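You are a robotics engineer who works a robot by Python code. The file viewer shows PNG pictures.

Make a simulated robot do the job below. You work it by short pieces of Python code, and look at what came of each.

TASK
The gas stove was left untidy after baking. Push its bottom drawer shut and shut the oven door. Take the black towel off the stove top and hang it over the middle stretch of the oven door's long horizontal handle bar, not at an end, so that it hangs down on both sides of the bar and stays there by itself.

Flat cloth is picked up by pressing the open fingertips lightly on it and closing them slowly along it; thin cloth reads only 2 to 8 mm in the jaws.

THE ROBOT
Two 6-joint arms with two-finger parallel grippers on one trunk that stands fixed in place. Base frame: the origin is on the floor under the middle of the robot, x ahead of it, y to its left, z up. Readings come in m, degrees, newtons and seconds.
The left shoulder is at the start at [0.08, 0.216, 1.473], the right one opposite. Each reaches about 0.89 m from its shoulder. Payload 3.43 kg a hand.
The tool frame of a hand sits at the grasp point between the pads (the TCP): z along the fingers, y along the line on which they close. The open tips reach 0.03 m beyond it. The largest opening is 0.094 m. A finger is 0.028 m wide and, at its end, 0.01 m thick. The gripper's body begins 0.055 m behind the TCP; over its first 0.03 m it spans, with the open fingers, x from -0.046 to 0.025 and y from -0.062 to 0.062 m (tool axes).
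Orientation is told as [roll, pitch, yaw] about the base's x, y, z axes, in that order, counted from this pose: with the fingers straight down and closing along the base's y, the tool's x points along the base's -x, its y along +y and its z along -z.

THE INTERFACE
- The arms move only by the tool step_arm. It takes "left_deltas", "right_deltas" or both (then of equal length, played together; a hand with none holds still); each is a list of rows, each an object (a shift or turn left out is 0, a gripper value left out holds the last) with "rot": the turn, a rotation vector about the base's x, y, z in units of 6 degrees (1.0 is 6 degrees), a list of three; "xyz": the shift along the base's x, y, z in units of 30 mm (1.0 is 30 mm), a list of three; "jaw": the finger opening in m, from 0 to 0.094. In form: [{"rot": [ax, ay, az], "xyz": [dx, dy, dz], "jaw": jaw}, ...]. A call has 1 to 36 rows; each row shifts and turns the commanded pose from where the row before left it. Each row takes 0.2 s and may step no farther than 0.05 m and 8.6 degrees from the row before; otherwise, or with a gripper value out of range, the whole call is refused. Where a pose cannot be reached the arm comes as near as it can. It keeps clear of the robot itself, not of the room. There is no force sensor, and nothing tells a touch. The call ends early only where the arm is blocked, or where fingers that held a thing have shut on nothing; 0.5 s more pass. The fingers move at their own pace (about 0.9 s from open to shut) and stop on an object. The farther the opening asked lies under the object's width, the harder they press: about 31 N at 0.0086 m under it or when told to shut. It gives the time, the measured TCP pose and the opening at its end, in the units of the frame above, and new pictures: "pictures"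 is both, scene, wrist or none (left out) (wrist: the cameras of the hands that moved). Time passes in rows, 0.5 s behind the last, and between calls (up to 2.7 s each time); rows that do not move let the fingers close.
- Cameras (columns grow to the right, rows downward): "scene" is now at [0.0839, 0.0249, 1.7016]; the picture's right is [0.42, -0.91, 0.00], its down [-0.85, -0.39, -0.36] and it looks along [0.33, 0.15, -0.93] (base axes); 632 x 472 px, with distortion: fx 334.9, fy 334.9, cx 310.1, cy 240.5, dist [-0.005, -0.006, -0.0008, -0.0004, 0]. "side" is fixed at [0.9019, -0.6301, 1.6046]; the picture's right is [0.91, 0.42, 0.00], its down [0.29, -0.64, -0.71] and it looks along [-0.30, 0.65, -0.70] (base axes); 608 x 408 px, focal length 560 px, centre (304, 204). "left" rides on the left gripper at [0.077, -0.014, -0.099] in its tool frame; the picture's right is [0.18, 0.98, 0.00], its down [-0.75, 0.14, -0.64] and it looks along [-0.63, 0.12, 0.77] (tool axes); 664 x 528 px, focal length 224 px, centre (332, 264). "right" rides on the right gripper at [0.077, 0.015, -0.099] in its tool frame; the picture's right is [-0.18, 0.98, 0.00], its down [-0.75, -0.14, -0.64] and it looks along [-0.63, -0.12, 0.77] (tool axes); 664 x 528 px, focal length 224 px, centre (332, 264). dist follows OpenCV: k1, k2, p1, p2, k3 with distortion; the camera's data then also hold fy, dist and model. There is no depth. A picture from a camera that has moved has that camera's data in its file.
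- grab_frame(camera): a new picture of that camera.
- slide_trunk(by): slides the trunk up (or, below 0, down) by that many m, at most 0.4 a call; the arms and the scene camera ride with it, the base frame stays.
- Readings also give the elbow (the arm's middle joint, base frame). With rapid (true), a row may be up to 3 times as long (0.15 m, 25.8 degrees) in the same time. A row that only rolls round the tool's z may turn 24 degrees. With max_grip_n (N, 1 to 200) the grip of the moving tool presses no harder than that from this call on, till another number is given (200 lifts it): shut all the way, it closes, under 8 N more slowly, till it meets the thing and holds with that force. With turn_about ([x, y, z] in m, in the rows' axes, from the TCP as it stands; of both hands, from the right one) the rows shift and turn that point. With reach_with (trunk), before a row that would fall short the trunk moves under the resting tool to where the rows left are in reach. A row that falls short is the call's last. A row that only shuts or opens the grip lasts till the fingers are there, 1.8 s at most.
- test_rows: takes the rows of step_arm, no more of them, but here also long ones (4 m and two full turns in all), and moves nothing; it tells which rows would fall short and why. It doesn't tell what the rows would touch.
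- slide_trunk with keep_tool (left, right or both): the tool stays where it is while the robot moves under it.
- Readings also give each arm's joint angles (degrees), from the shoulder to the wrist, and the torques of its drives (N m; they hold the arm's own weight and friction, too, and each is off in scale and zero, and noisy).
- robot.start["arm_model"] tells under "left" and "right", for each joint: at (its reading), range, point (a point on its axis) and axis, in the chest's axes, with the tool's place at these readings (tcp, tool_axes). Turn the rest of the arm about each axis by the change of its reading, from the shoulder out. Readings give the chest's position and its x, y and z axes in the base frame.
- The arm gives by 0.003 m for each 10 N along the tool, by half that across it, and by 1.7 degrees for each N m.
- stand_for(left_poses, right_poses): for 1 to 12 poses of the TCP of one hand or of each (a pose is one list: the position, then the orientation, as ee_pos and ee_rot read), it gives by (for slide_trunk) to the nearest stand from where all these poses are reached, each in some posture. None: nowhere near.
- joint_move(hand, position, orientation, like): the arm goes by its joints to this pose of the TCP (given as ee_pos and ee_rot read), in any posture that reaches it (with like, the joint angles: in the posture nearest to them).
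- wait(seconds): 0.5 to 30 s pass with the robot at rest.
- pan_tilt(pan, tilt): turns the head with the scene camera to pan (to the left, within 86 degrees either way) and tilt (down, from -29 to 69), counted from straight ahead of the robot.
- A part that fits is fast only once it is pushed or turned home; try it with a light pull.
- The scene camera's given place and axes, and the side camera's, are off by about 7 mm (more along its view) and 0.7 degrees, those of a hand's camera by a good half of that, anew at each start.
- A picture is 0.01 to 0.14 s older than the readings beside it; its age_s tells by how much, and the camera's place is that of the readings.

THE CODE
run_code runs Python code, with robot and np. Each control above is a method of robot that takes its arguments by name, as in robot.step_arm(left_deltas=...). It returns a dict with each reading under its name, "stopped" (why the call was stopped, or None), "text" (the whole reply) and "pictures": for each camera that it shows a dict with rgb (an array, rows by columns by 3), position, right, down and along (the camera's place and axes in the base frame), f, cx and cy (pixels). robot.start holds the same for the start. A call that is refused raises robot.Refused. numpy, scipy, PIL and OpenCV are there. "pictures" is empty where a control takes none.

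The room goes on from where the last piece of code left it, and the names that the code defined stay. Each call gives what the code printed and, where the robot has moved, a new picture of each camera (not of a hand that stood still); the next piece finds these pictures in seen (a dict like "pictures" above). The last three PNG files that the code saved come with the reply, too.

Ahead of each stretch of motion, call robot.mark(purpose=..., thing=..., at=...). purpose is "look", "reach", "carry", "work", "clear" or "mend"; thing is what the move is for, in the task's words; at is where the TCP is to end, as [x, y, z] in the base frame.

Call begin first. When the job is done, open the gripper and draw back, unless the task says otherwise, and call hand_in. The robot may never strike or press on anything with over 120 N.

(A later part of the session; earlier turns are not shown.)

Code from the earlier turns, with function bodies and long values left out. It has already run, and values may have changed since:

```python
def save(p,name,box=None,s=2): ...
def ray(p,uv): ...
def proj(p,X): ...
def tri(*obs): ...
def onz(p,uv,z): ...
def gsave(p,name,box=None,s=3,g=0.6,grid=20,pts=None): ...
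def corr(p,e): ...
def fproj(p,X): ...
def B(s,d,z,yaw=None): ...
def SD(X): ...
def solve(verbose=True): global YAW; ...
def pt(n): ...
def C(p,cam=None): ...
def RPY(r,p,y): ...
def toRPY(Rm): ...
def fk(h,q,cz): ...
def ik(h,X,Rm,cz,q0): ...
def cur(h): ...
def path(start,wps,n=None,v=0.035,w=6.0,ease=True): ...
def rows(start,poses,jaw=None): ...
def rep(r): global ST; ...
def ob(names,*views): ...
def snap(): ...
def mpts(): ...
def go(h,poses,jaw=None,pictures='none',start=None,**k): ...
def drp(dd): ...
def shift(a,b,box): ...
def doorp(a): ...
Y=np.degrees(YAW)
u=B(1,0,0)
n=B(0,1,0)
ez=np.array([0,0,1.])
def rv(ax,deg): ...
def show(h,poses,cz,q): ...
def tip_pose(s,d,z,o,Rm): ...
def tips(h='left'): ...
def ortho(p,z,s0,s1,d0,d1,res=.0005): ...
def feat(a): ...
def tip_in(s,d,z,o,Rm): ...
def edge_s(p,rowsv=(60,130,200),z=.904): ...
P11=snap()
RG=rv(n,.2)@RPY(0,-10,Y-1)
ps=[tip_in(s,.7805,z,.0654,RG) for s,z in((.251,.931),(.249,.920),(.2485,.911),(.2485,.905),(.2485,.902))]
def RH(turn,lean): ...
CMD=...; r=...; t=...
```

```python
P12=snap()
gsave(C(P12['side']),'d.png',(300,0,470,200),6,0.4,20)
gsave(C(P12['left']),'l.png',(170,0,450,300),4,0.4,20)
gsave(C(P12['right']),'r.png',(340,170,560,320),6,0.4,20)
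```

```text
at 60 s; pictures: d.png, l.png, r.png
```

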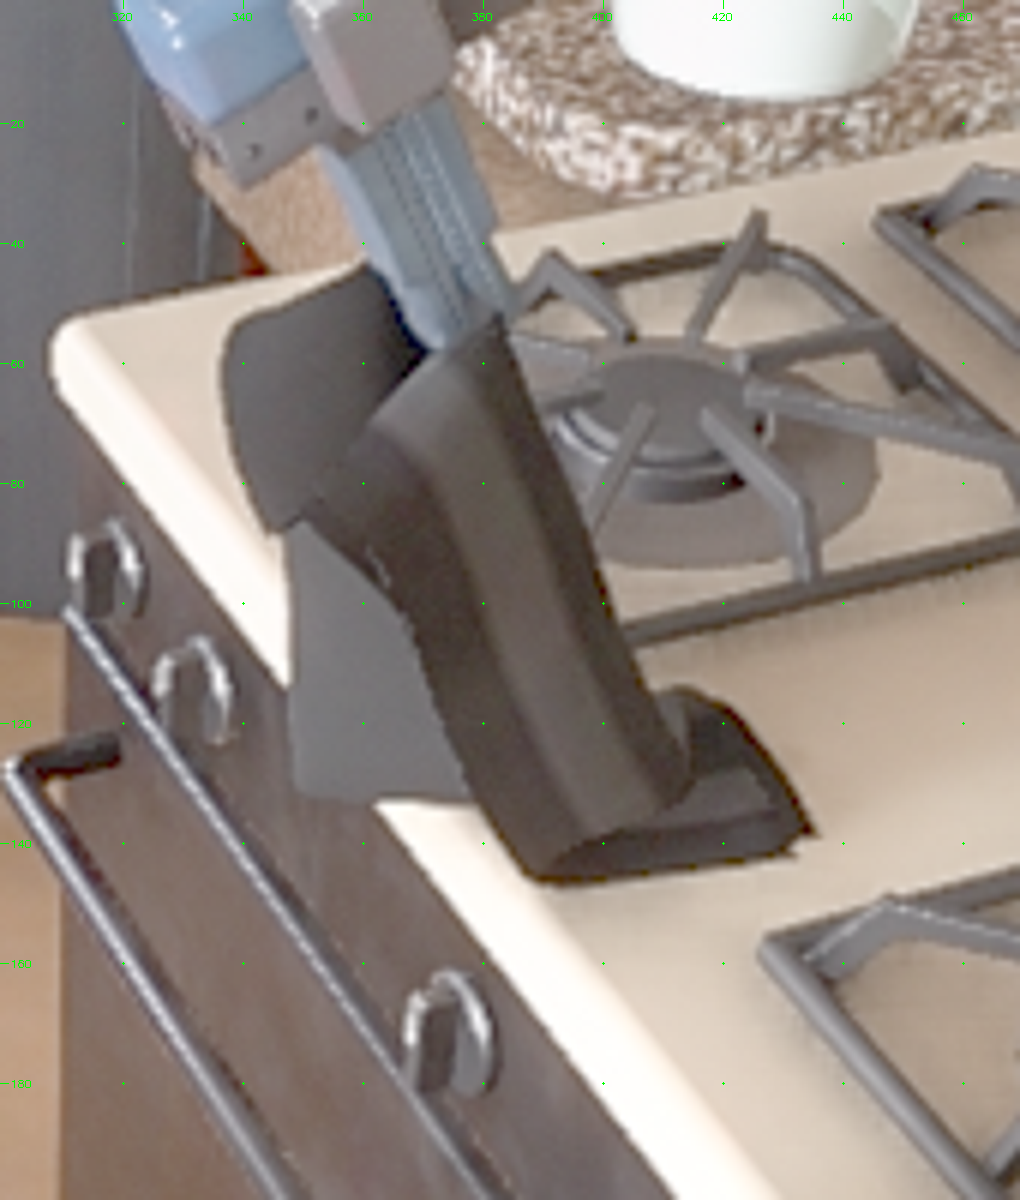

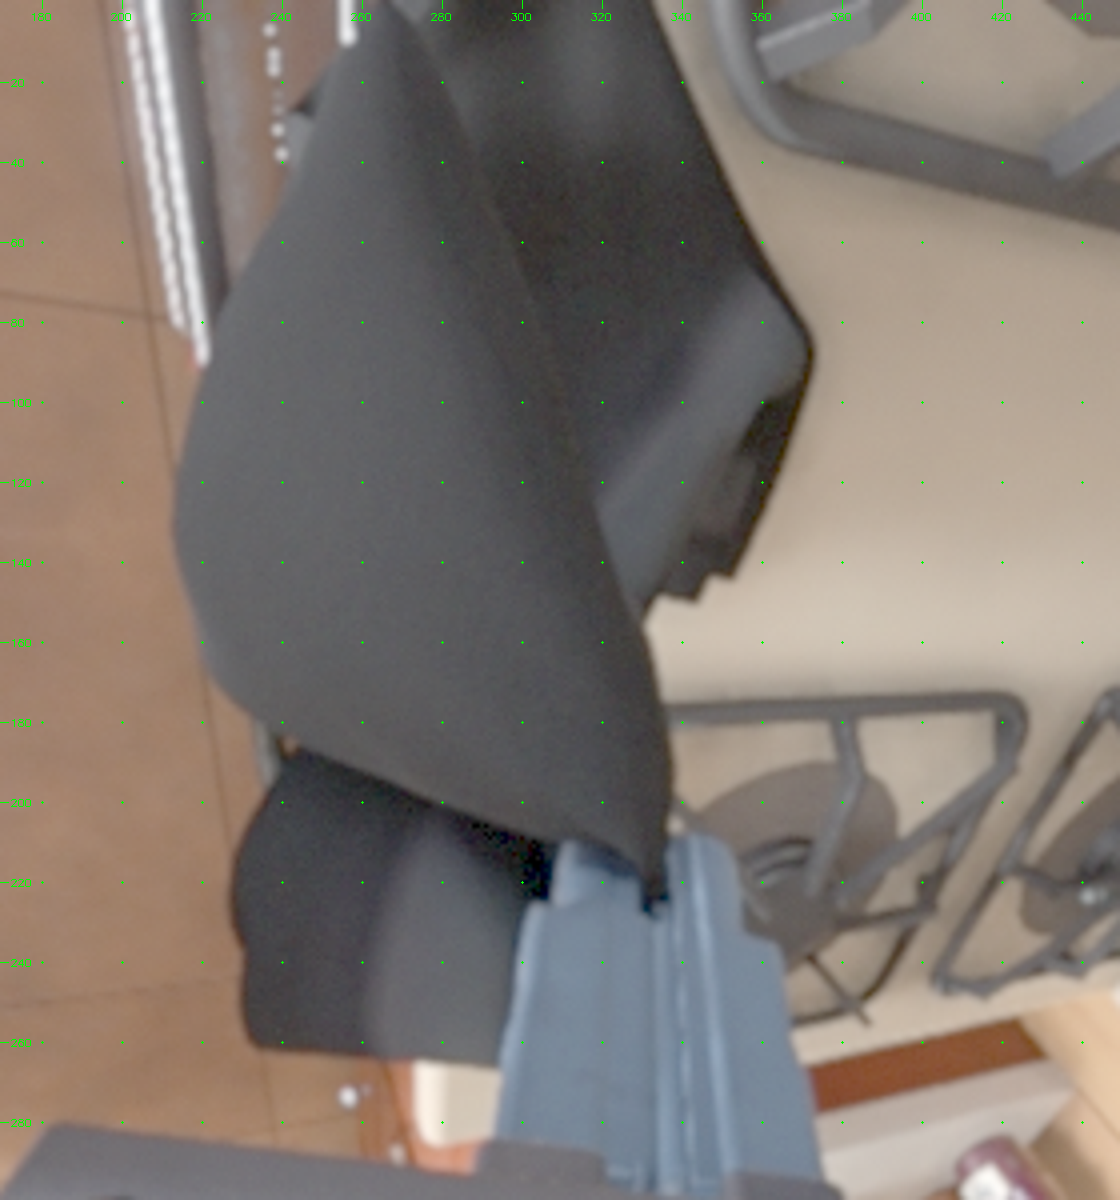

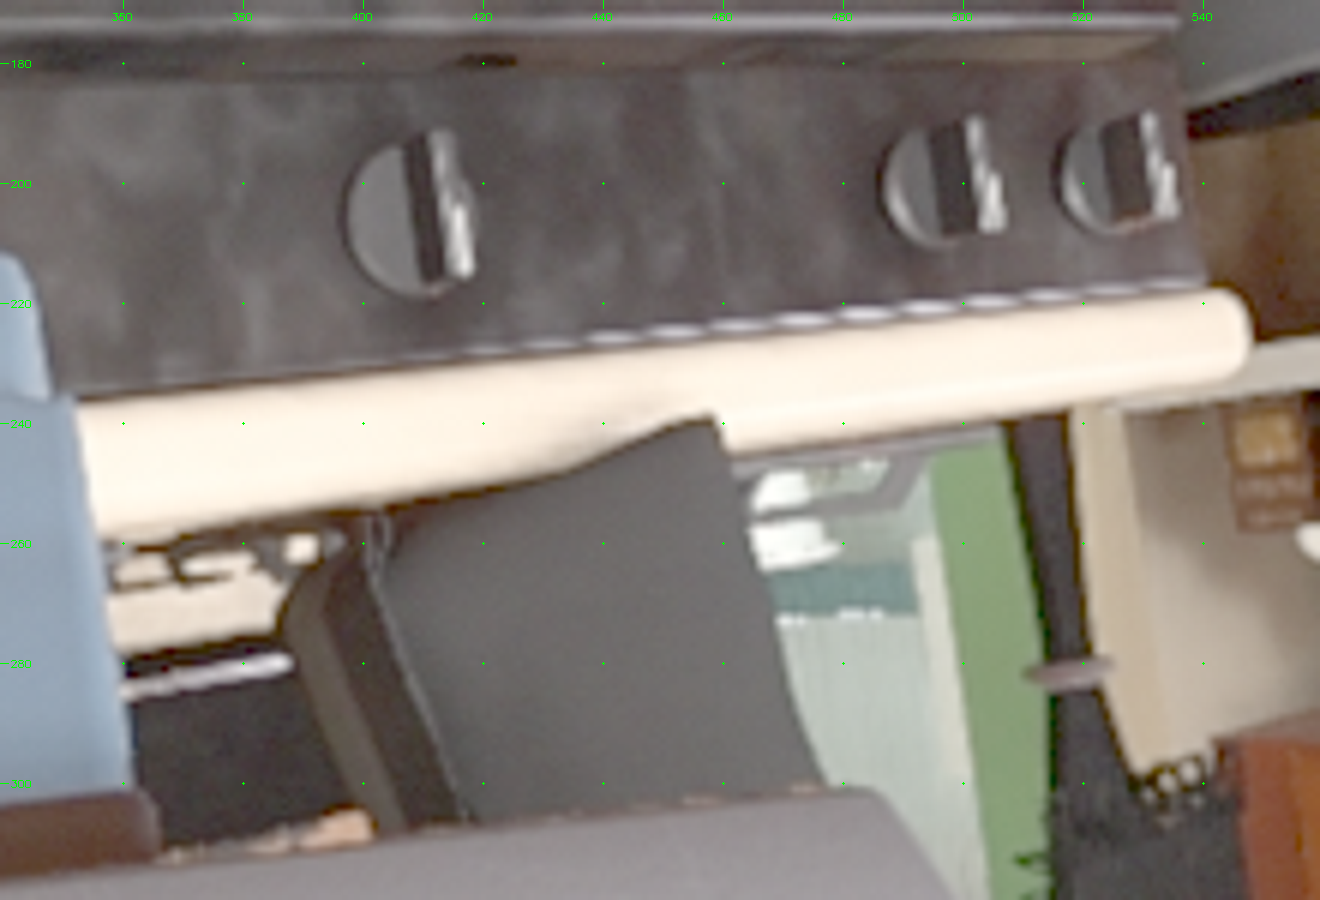

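```python
robot.mark(purpose='carry',thing='black towel',at=B(.31,.565,1.10).tolist())
r=robot.slide_trunk(by=0.075);rep(r)
pl=path(cur('left'),[(B(.31,.565,1.175),RH(90,19)),(B(.31,.565,1.10),RH(90,4))],v=.018,w=3.5)
t=robot.test_rows(left_deltas=rows(cur('left'),pl))['text'];print(len(pl),t)
for c in('side','left','right'):
    g=robot.grab_frame(camera=c)['pictures'][c];g['cam']=c
    if c=='side': gsave(C(g),'d.png',(300,0,470,200),6,0.4,20)
    if c=='left': gsave(C(g),'l.png',(170,0,450,300),4,0.4,20)
```

```text
t 61.2 stopped None chest [0.0009, 0.0005, 1.4789]
left [0.31   0.5917 1.2065] [25.4, -9.3, -47.3] 0.0037 [-4.6, 31.4, 0.0, 104.4, -13.5, -111.3, -48.2] [-0.92, 16.28, -0.04, 6.31, -0.2, 0.51, -0.08]
right [0.5494 0.4121 0.983 ] [0.0, -50.1, 71.8] 0.0002 [1.4, 36.8, 0.0, 42.6, 51.2, -70.3, -87.4] [0.63, 17.67, 0.82, 8.35, 0.53, 0.06, 0.23]
9 every row is in reach
at 62 s; pictures: scene, right, left, side, d.png, l.png
```

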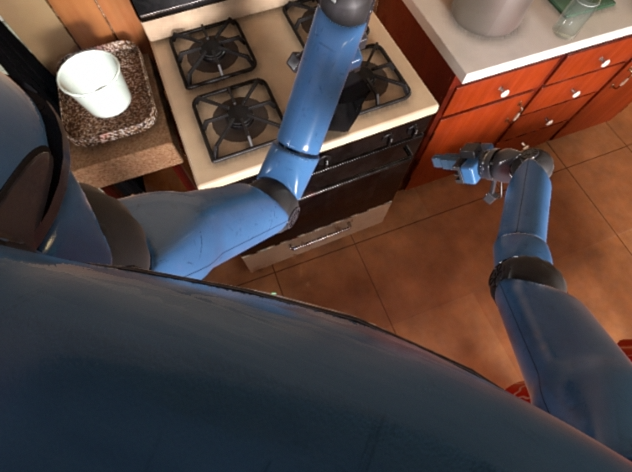

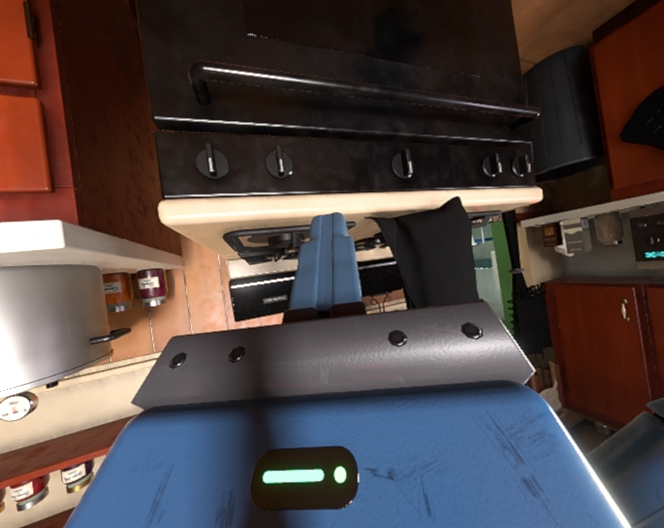

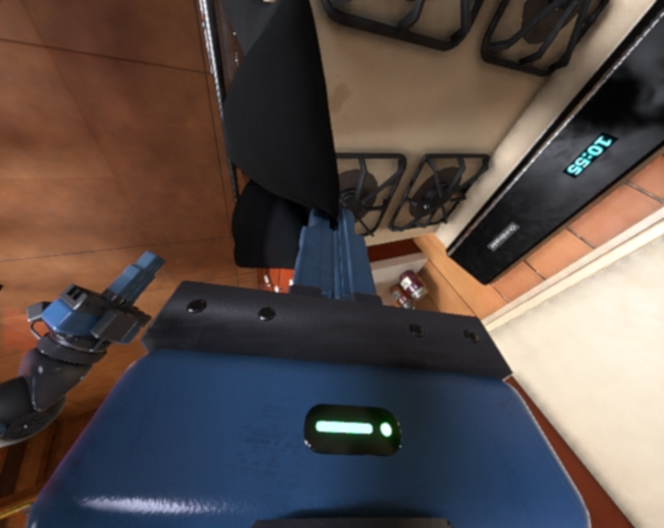

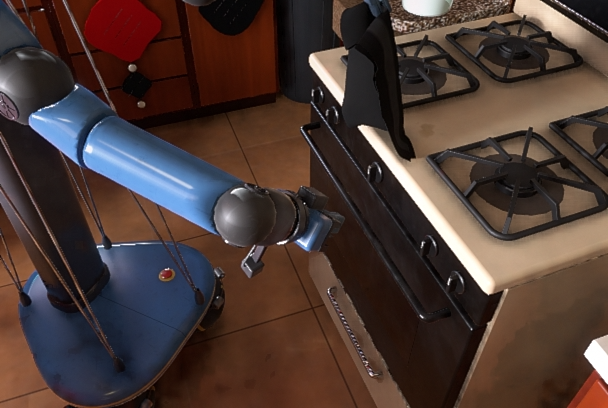

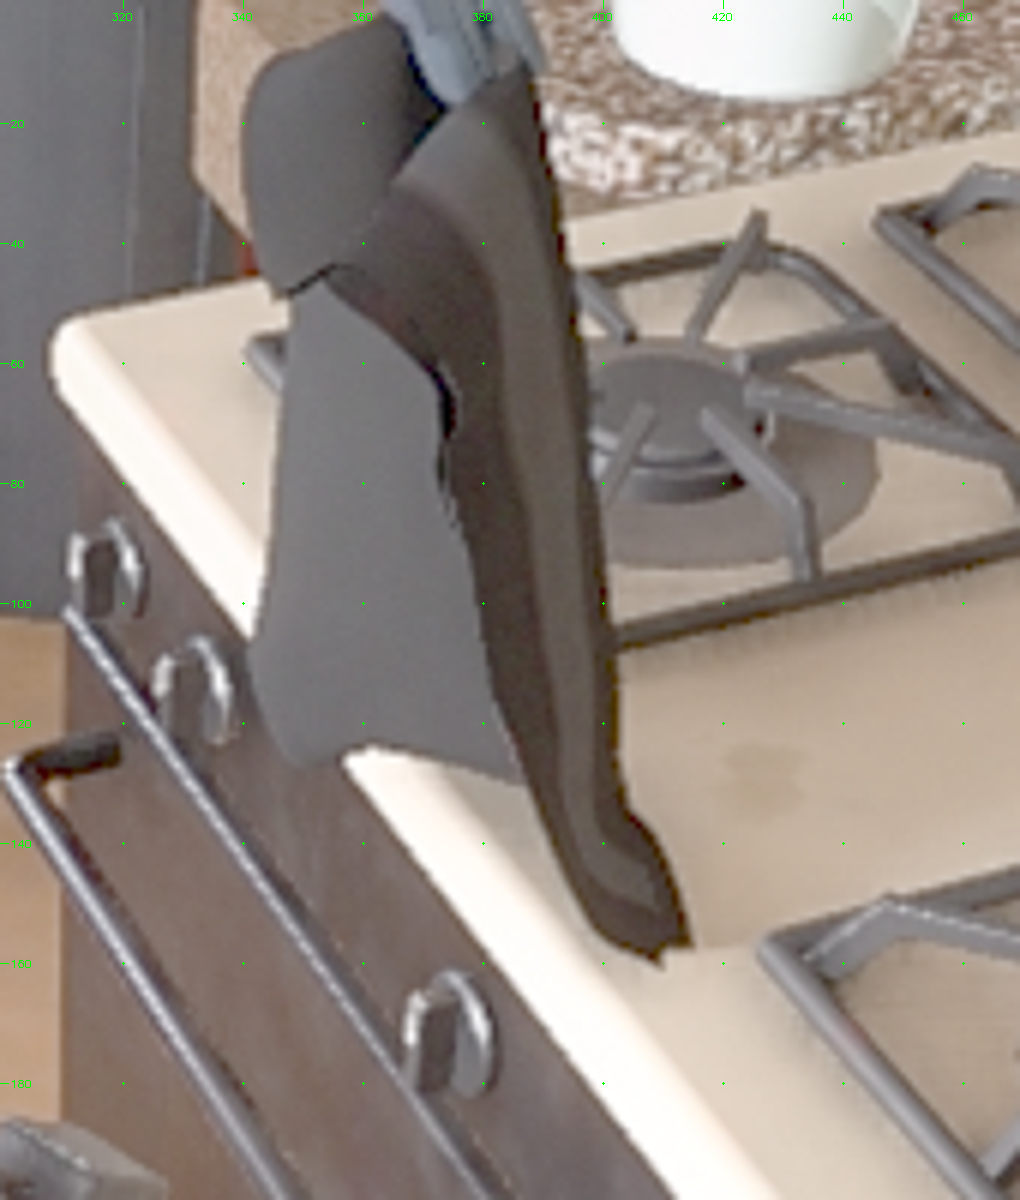

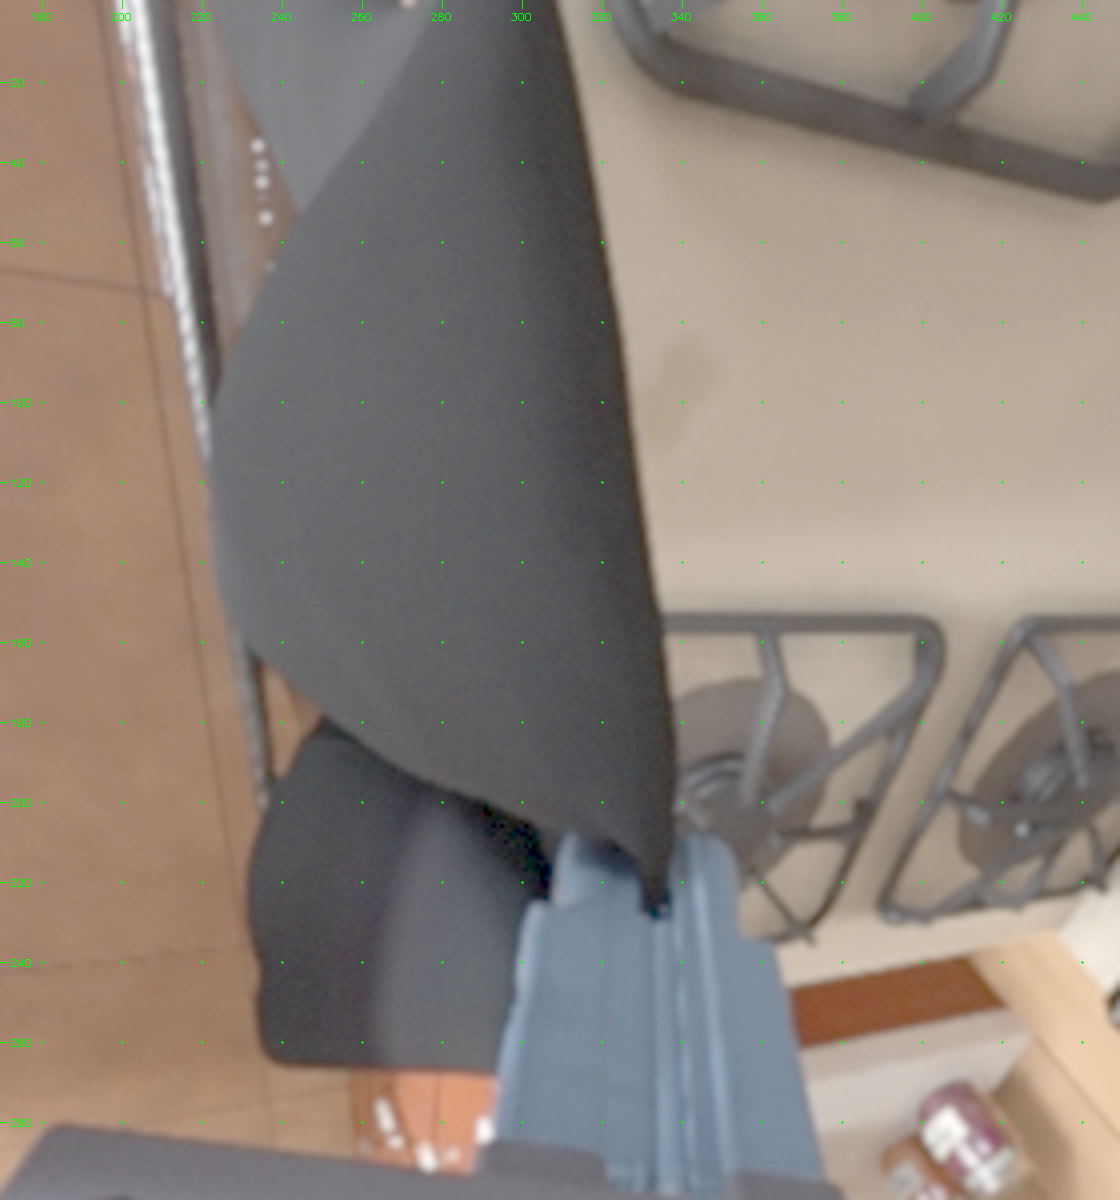

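```python
pl=path(cur('left'),[(B(.31,.555,1.222),RH(90,27)),(B(.31,.525,1.21),RH(90,27))],v=.016,w=3.5)
t=robot.test_rows(left_deltas=rows(cur('left'),pl))['text'];print(len(pl),t)
def look(bs=(300,0,470,260),br=(340,40,560,320)):
    P={}
    for c in('side','left','right','scene'):
        g=robot.grab_frame(camera=c)['pictures'][c];g['cam']=c;P[c]=g
    gsave(C(P['side']),'d.png',bs,5,0.4,20)
    gsave(C(P['left']),'l.png',(170,0,480,300),3.5,0.4,20)
    gsave(C(P['right']),'r.png',br,4.5,0.4,20)
    return P
if 'every row' in t:
    r=go('left',pl,pictures='both');CMD=pl[-1];P13=look()
```

```text
7 every row is in reach
t 63.9 stopped None chest [0.001, 0.0004, 1.4789]
left [0.3085 0.5267 1.2088] [27.4, -8.7, -48.2] 0.0037 [-12.1, 26.4, 0.0, 113.4, -18.9, -115.1, -45.9] [-0.49, 14.95, -0.04, 5.41, -0.19, 0.64, 0.03]
right [0.5496 0.4112 0.9851] [-0.1, -50.0, 71.7] 0.0002 [1.4, 36.8, 0.0, 42.8, 51.1, -70.4, -87.3] [1.14, 18.88, -0.11, 9.19, 0.62, 0.08, 0.15]
at 64 s; pictures: scene, left, side, d.png, l.png, r.png
```

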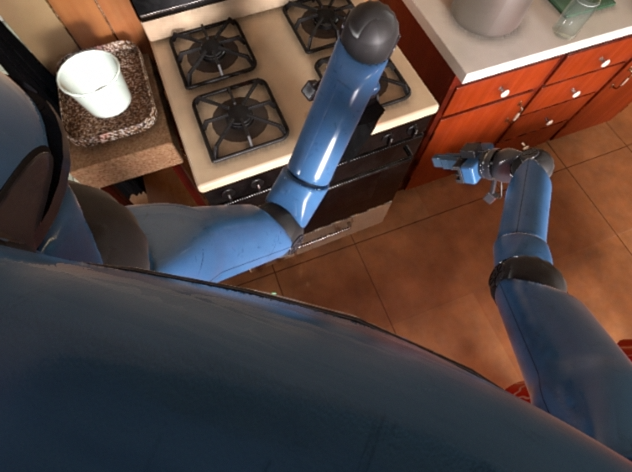

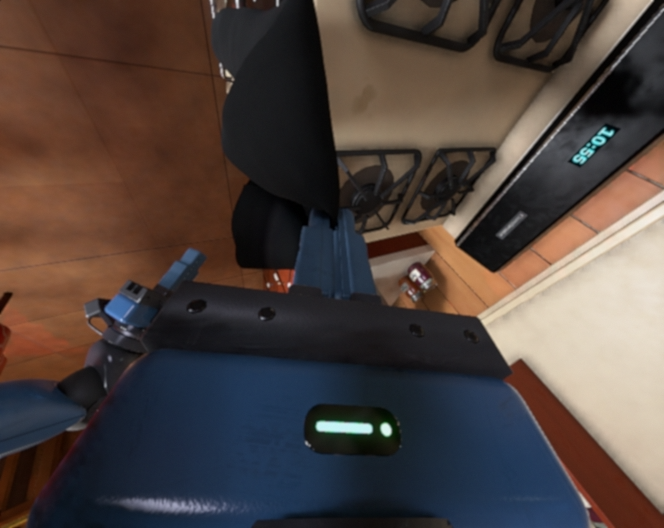

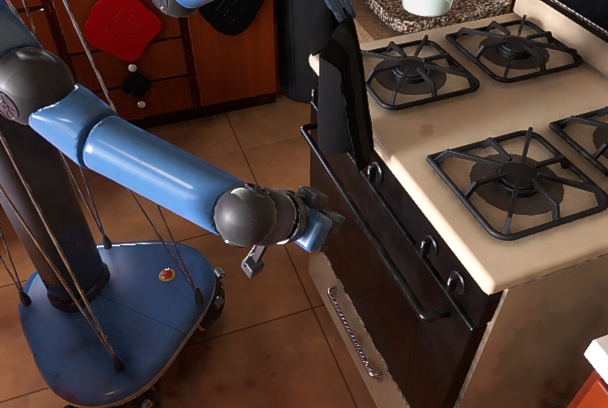

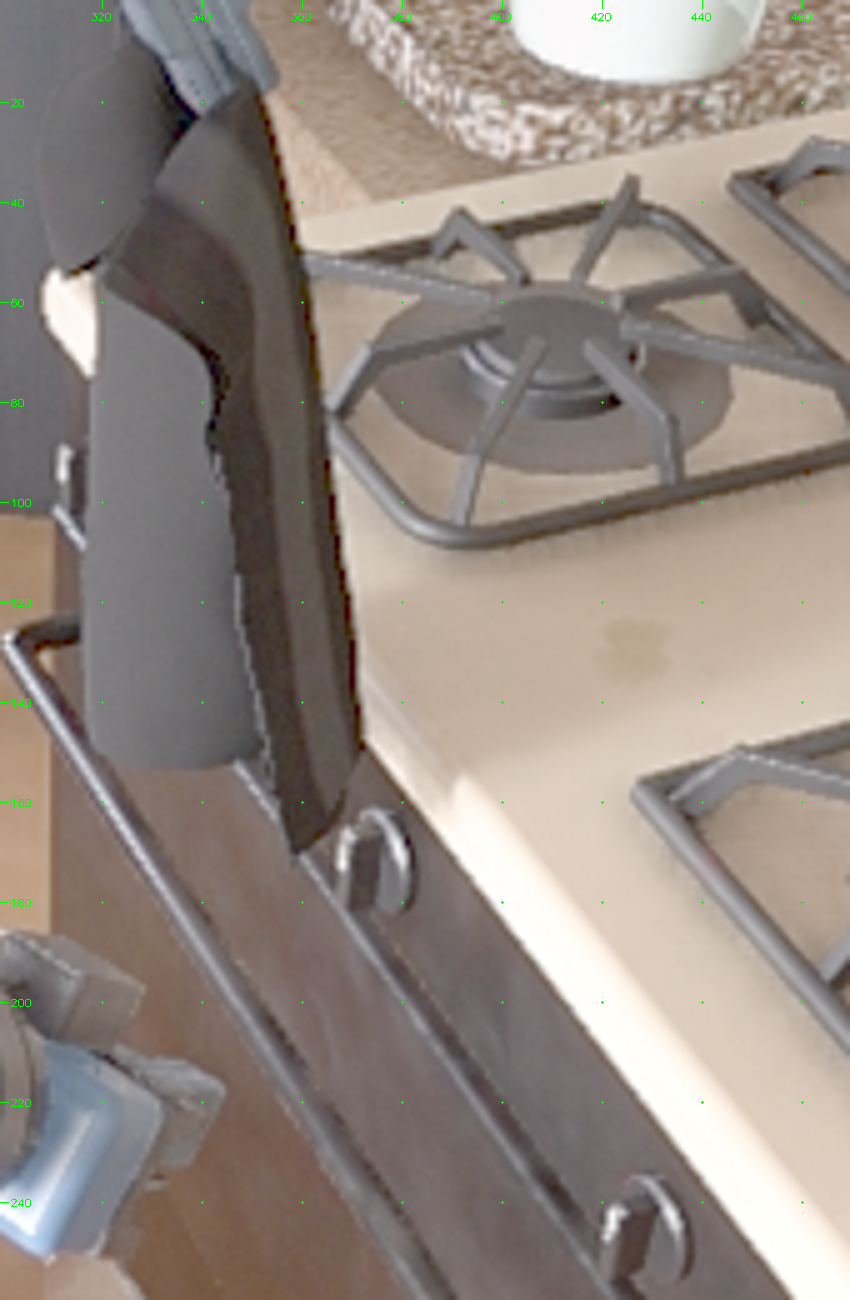

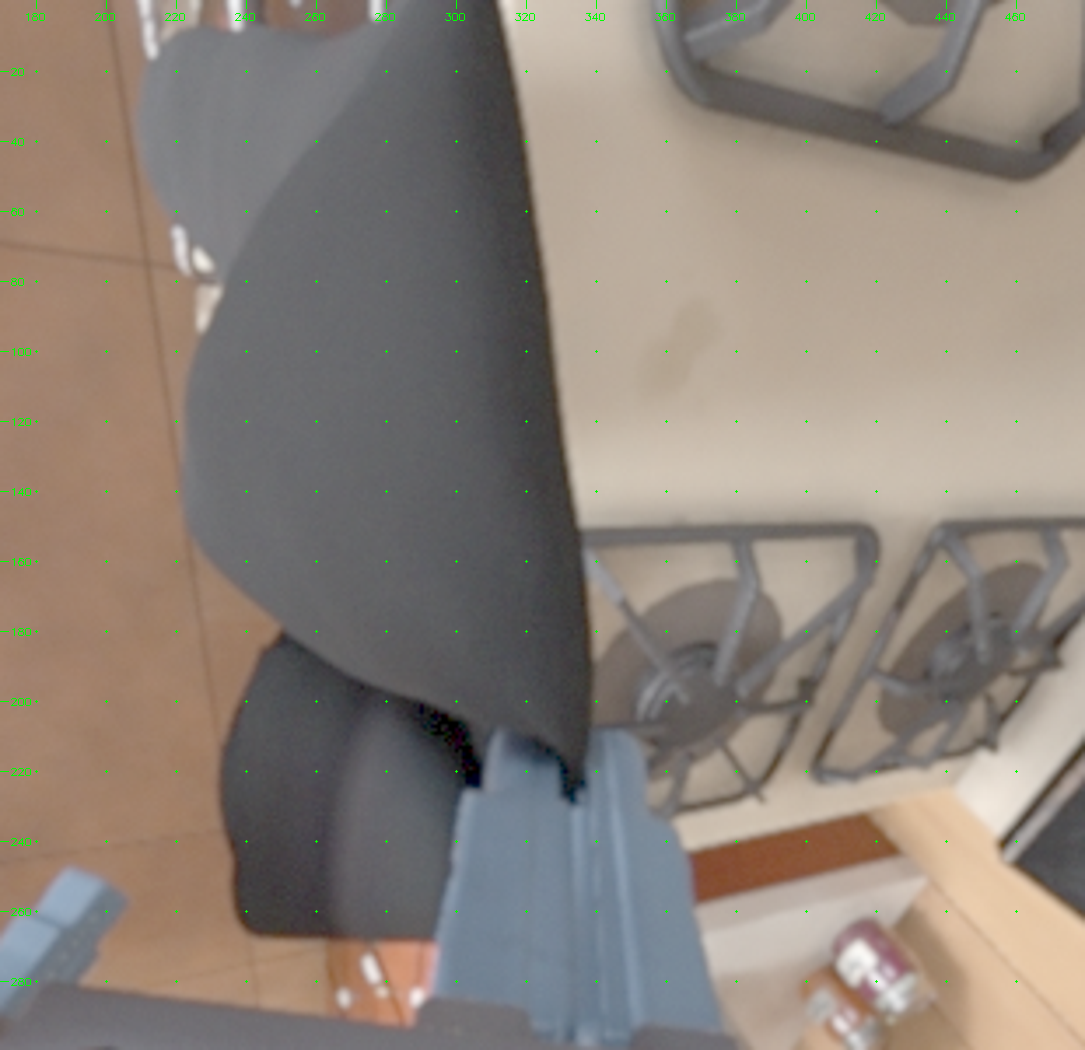

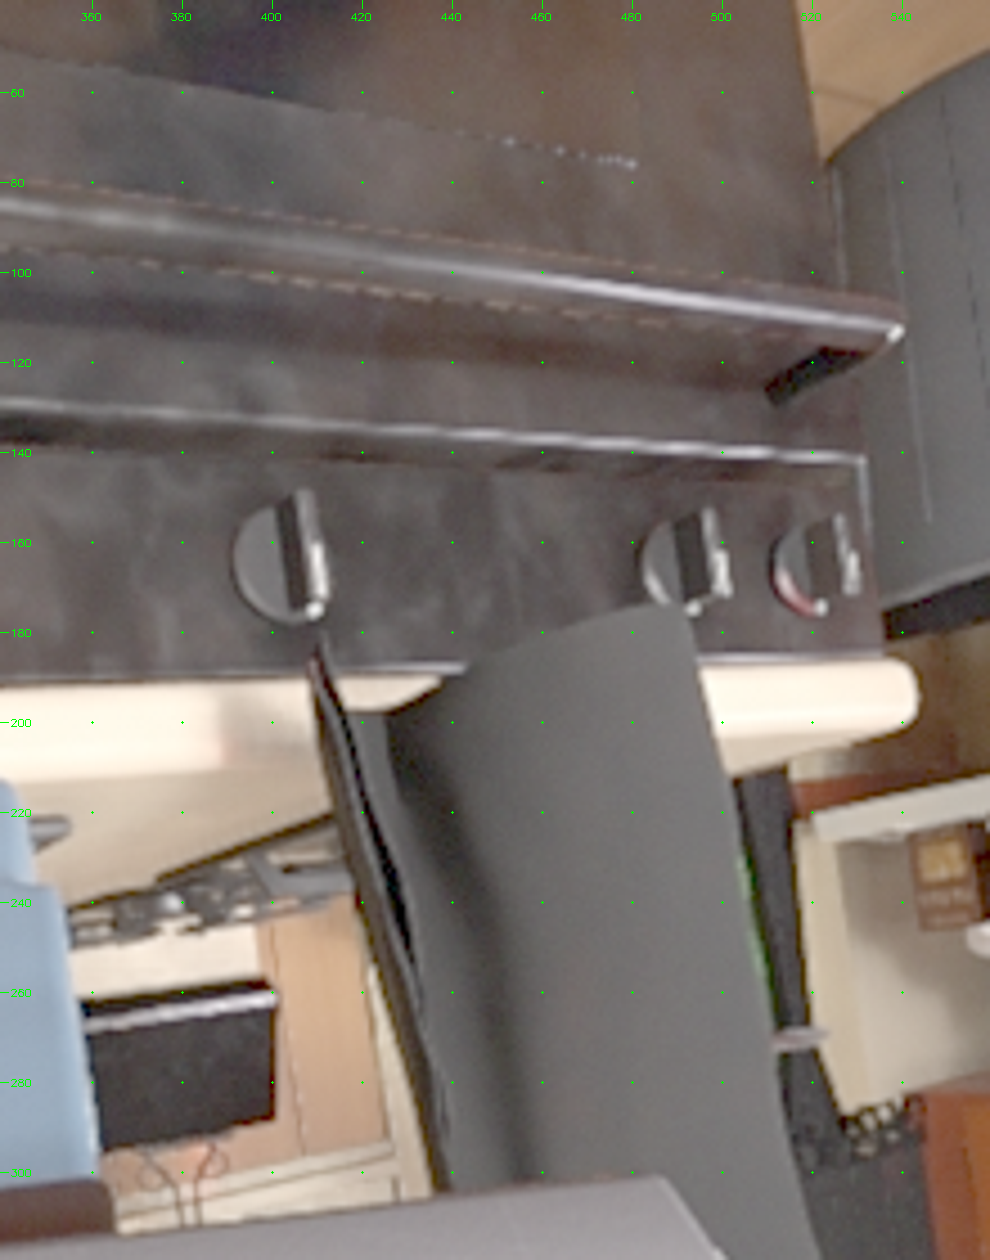

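```python
a,b,c=C(P13['side']),C(P13['right']),C(P13['left'])
def T(*o):
    X,e=tri(*o);print(SD(X).round(3),e)
T((a,(358.5,170.5)),(b,(410,182)))
T((a,(319,150)),(b,(491,174)))
for z in(.885,.9):
  print(z)
  print(' side',[SD(onz(a,uv,z)).round(3)[:2].tolist() for uv in[(317,146),(322,152),(335,153),(348,152),(358.5,170.5),(366,164),(372,149)]])
  print(' right',[SD(onz(b,uv,z)).round(3)[:2].tolist() for uv in[(492,176),(482,173),(460,180),(440,190),(426,198),(418,198),(410,182)]])
  print(' left',[SD(onz(c,uv,z)).round(3)[:2].tolist() for uv in[(232,76),(219,62),(209,35),(213,14),(225,7),(260,11),(275,6)]])
print('bar',end=' ');
for uv in[(400,96.5),(480,106)]:
    o,d=ray(b,uv);t=(.583-SD(o)[1])/SD(d)[1];print(SD(o+t*d).round(3),end=' ')
```

```text
[0.361 0.561 0.884] [[0.5, 0.5], [0.9, 0.3]]
[0.284 0.505 0.896] [[-1.6, -0.8], [-3.2, 0.0]]
0.885
 side [[0.261, 0.514], [0.283, 0.516], [0.295, 0.539], [0.302, 0.565], [0.361, 0.56], [0.348, 0.582], [0.311, 0.614]]
 right [[0.228, 0.538], [0.263, 0.527], [0.277, 0.552], [0.275, 0.594], [0.268, 0.636], [0.288, 0.634], [0.366, 0.557]]
 left [[0.309, 0.534], [0.296, 0.521], [0.273, 0.514], [0.255, 0.522], [0.247, 0.536], [0.244, 0.575], [0.237, 0.593]]
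0.9
 side [[0.278, 0.507], [0.299, 0.509], [0.312, 0.531], [0.318, 0.556], [0.376, 0.552], [0.364, 0.574], [0.327, 0.605]]
 right [[0.28, 0.503], [0.31, 0.494], [0.322, 0.515], [0.32, 0.551], [0.314, 0.587], [0.332, 0.585], [0.398, 0.519]]
 left [[0.306, 0.532], [0.293, 0.519], [0.271, 0.513], [0.254, 0.52], [0.246, 0.533], [0.243, 0.571], [0.237, 0.588]]
bar [0.34  0.583 0.738] [0.166 0.583 0.736]
at 64 s; pictures: none, as the robot has not moved
```

```python
for lean in(-8,-5,-2,1,4):
    pl=path(CMD,[(B(.31,.545,1.09),RH(90,lean))],v=.018,w=4.5)
    t=robot.test_rows(left_deltas=rows(CMD,pl))['text'];print(lean,len(pl),t)
    if 'every row' in t:
        robot.mark(purpose='carry',thing='black towel',at=pl[-1][0].tolist())
        r=go('left',pl,start=CMD,pictures='both');CMD=pl[-1];P14=look(bs=(280,20,450,280));break
```

```text
-8 10 left hand would fall short: row 1, 3 (row 1: joint 5 at its end (1 is at the shoulder); short by 0.004 m and 2.0 degrees; another posture of the arm reaches the last pose; with reach_with the robot looks for a place from which the rows are in reach)
-5 10 left hand would fall short: row 2 (row 2: joint 5 at its end (1 is at the shoulder); short by 0.008 m and 3.0 degrees; another posture of the arm reaches the last pose; with reach_with the robot looks for a place from which the rows are in reach)
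-2 9 every row is in reach
t 68.2 stopped None chest [0.001, 0.0005, 1.4789]
left [0.3089 0.5436 1.0919] [-2.0, -9.8, -43.5] 0.0037 [-0.7, 27.6, 0.0, 91.0, 8.8, -112.3, -39.2] [-0.63, 16.42, -0.06, 6.7, 0.14, 0.28, 0.05]
right [0.5496 0.4111 0.9851] [-0.1, -50.0, 71.7] 0.0002 [1.4, 36.8, 0.0, 42.8, 51.1, -70.4, -87.2] [1.32, 18.95, -0.48, 8.75, 0.67, 0.0, 0.15]
at 68 s; pictures: scene, left, side, d.png, l.png, r.png
```

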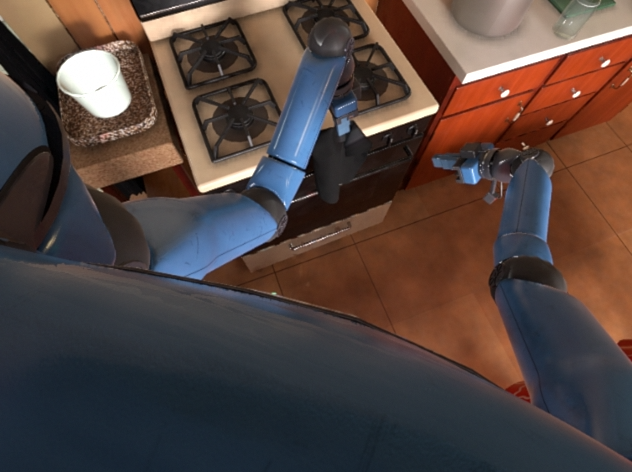

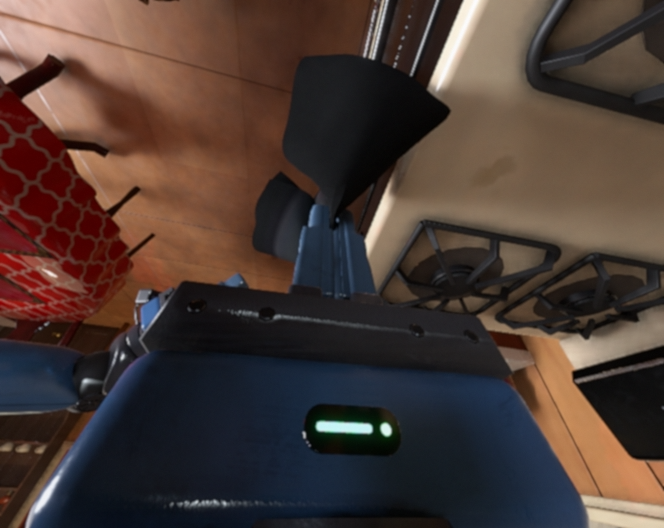

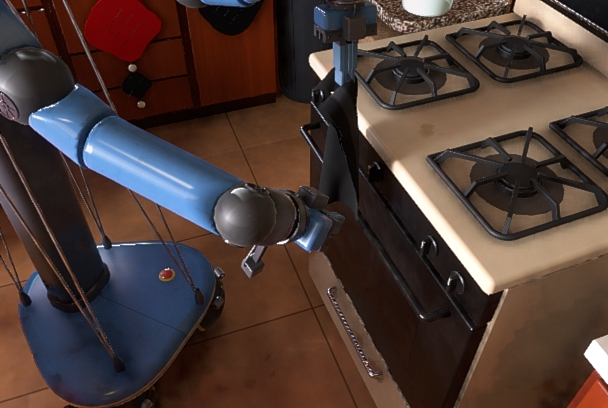

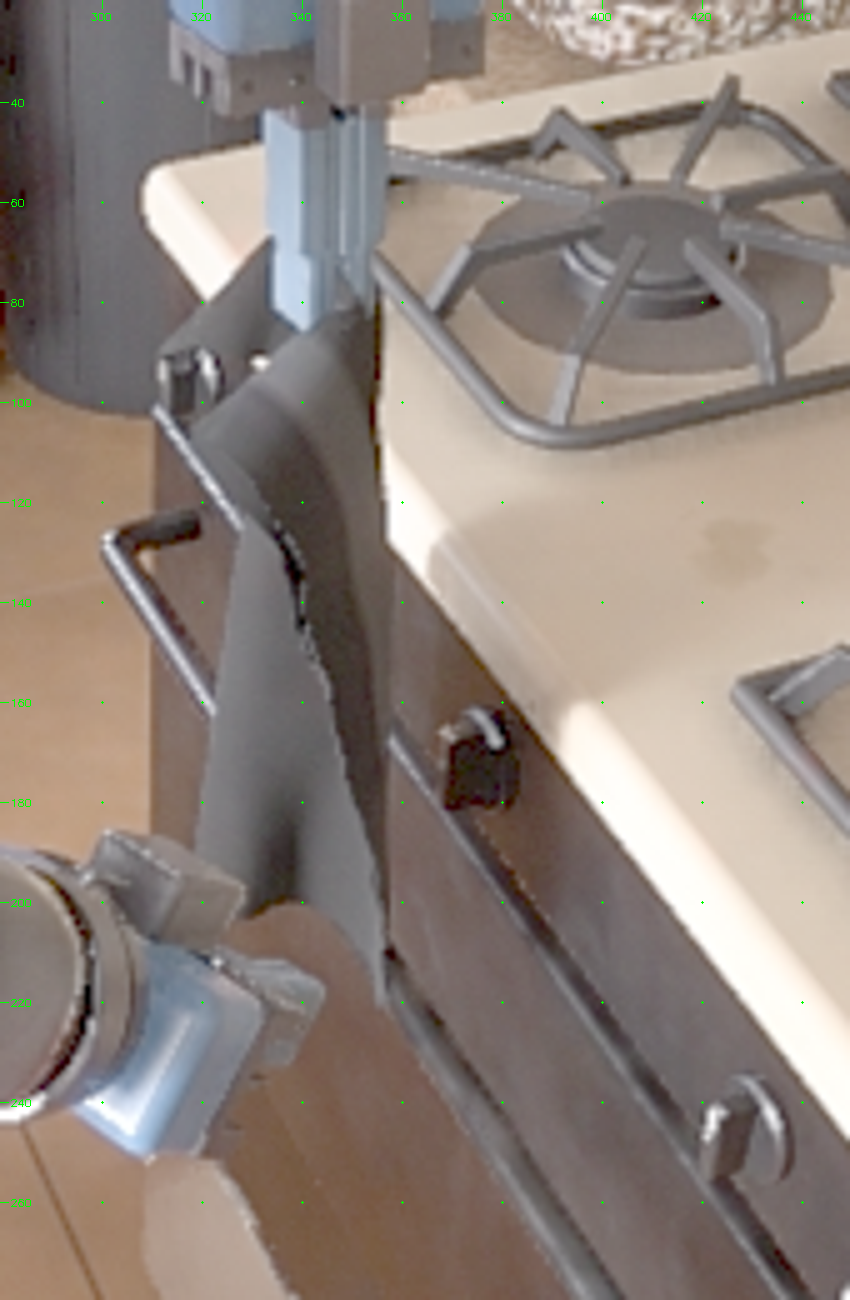

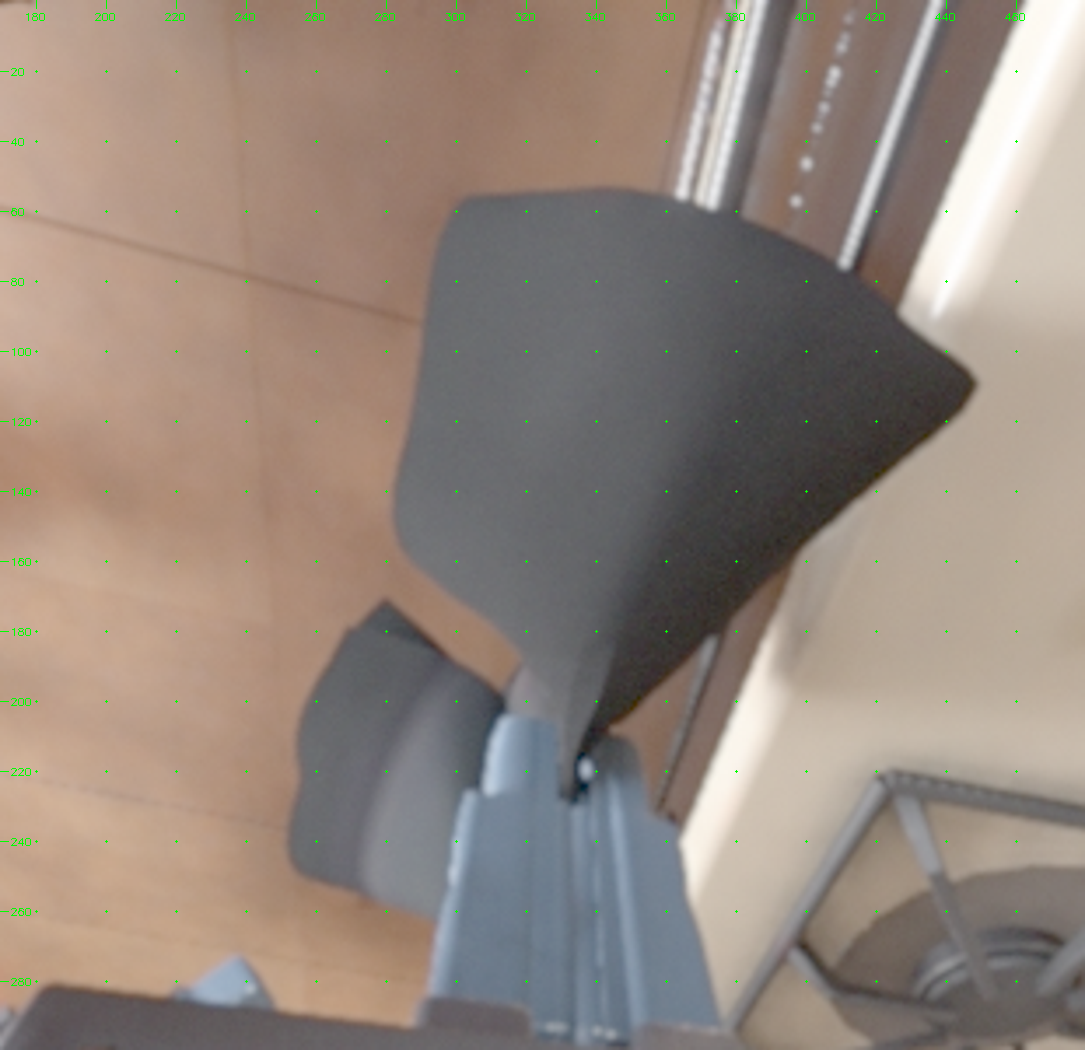

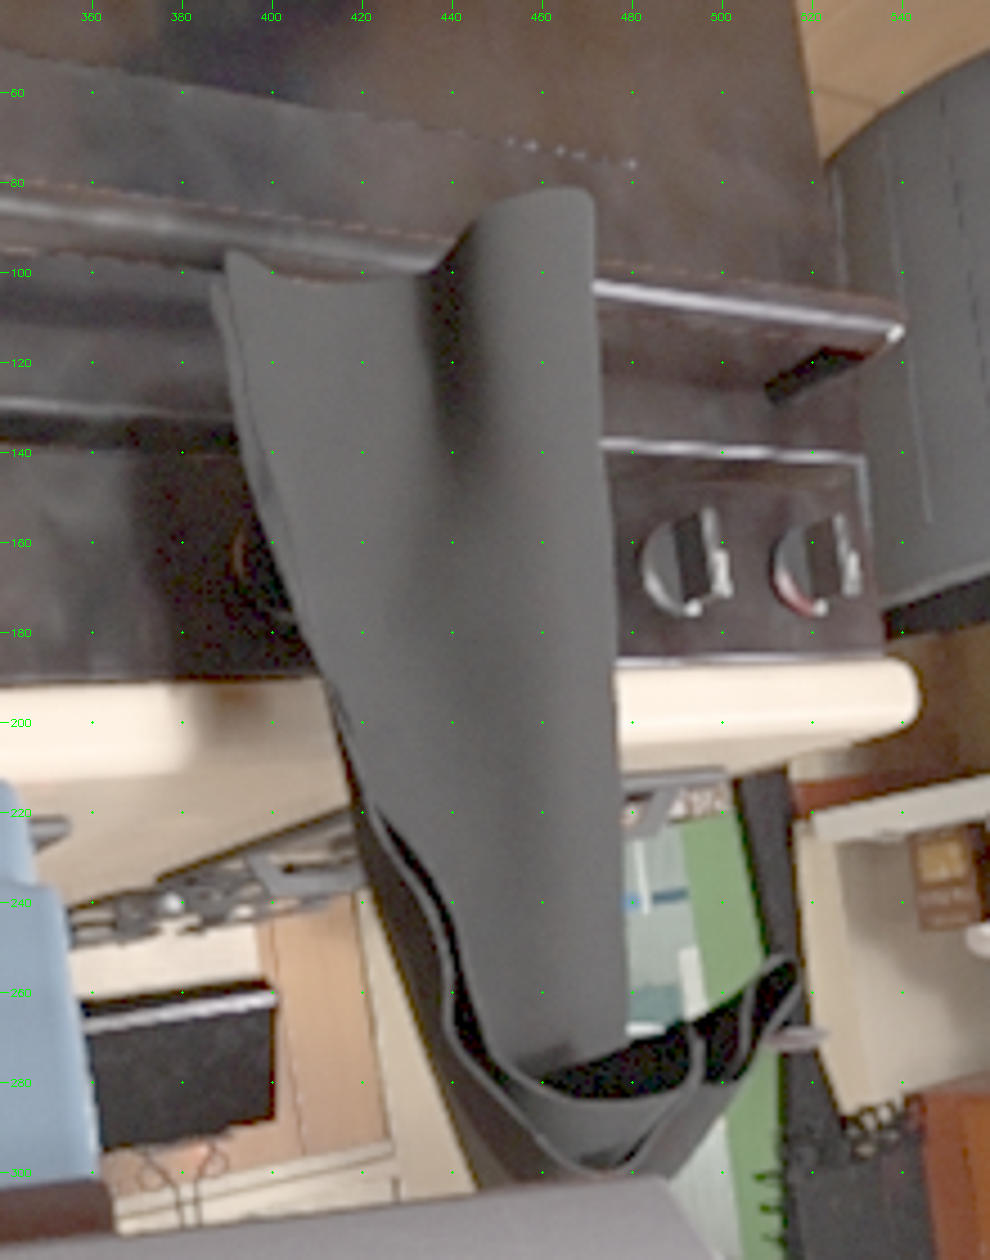

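```python
a,b,c,e=C(P14['side']),C(P14['right']),C(P14['left']),C(P14['scene'])
gsave(e,'s.png',(280,100,400,220),9,0.4,10)
T((a,(356,221)),(b,(390,95)))
for z in(.765,.78):
  print(z)
  print(' side',[SD(onz(a,uv,z)).round(3)[:2].tolist() for uv in[(356,221),(350,208),(339,200),(329,203)]])
  print(' right',[SD(onz(b,uv,z)).round(3)[:2].tolist() for uv in[(390,95),(410,102),(436,100),(446,86),(465,81),(472,86)]])
  print(' scene',[SD(onz(e,uv,z)).round(3)[:2].tolist() for uv in[(330,204),(318,195),(339,187),(355,176)]])
P14b=look(bs=(280,20,450,280))
print(np.abs(P14b['right']['rgb'].astype(int)-P14['right']['rgb'])[80:300,380:520].mean())
gsave(e,'s.png',(280,100,400,220),9,0.4,10)
```

```text
[0.379 0.556 0.761] [[0.1, 0.4], [0.5, 0.3]]
0.765
 side [[0.381, 0.554], [0.342, 0.559], [0.311, 0.547], [0.312, 0.523]]
 right [[0.384, 0.551], [0.344, 0.559], [0.305, 0.55], [0.311, 0.525], [0.29, 0.513], [0.27, 0.518]]
 scene [[0.288, 0.506], [0.265, 0.55], [0.339, 0.551], [0.403, 0.569]]
0.78
 side [[0.394, 0.547], [0.355, 0.552], [0.325, 0.54], [0.326, 0.517]]
 right [[0.397, 0.534], [0.36, 0.541], [0.324, 0.532], [0.33, 0.509], [0.31, 0.498], [0.292, 0.503]]
 scene [[0.284, 0.5], [0.262, 0.543], [0.334, 0.544], [0.398, 0.561]]
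3.1423593073593072
at 71 s; pictures: l.png, r.png, s.png
```

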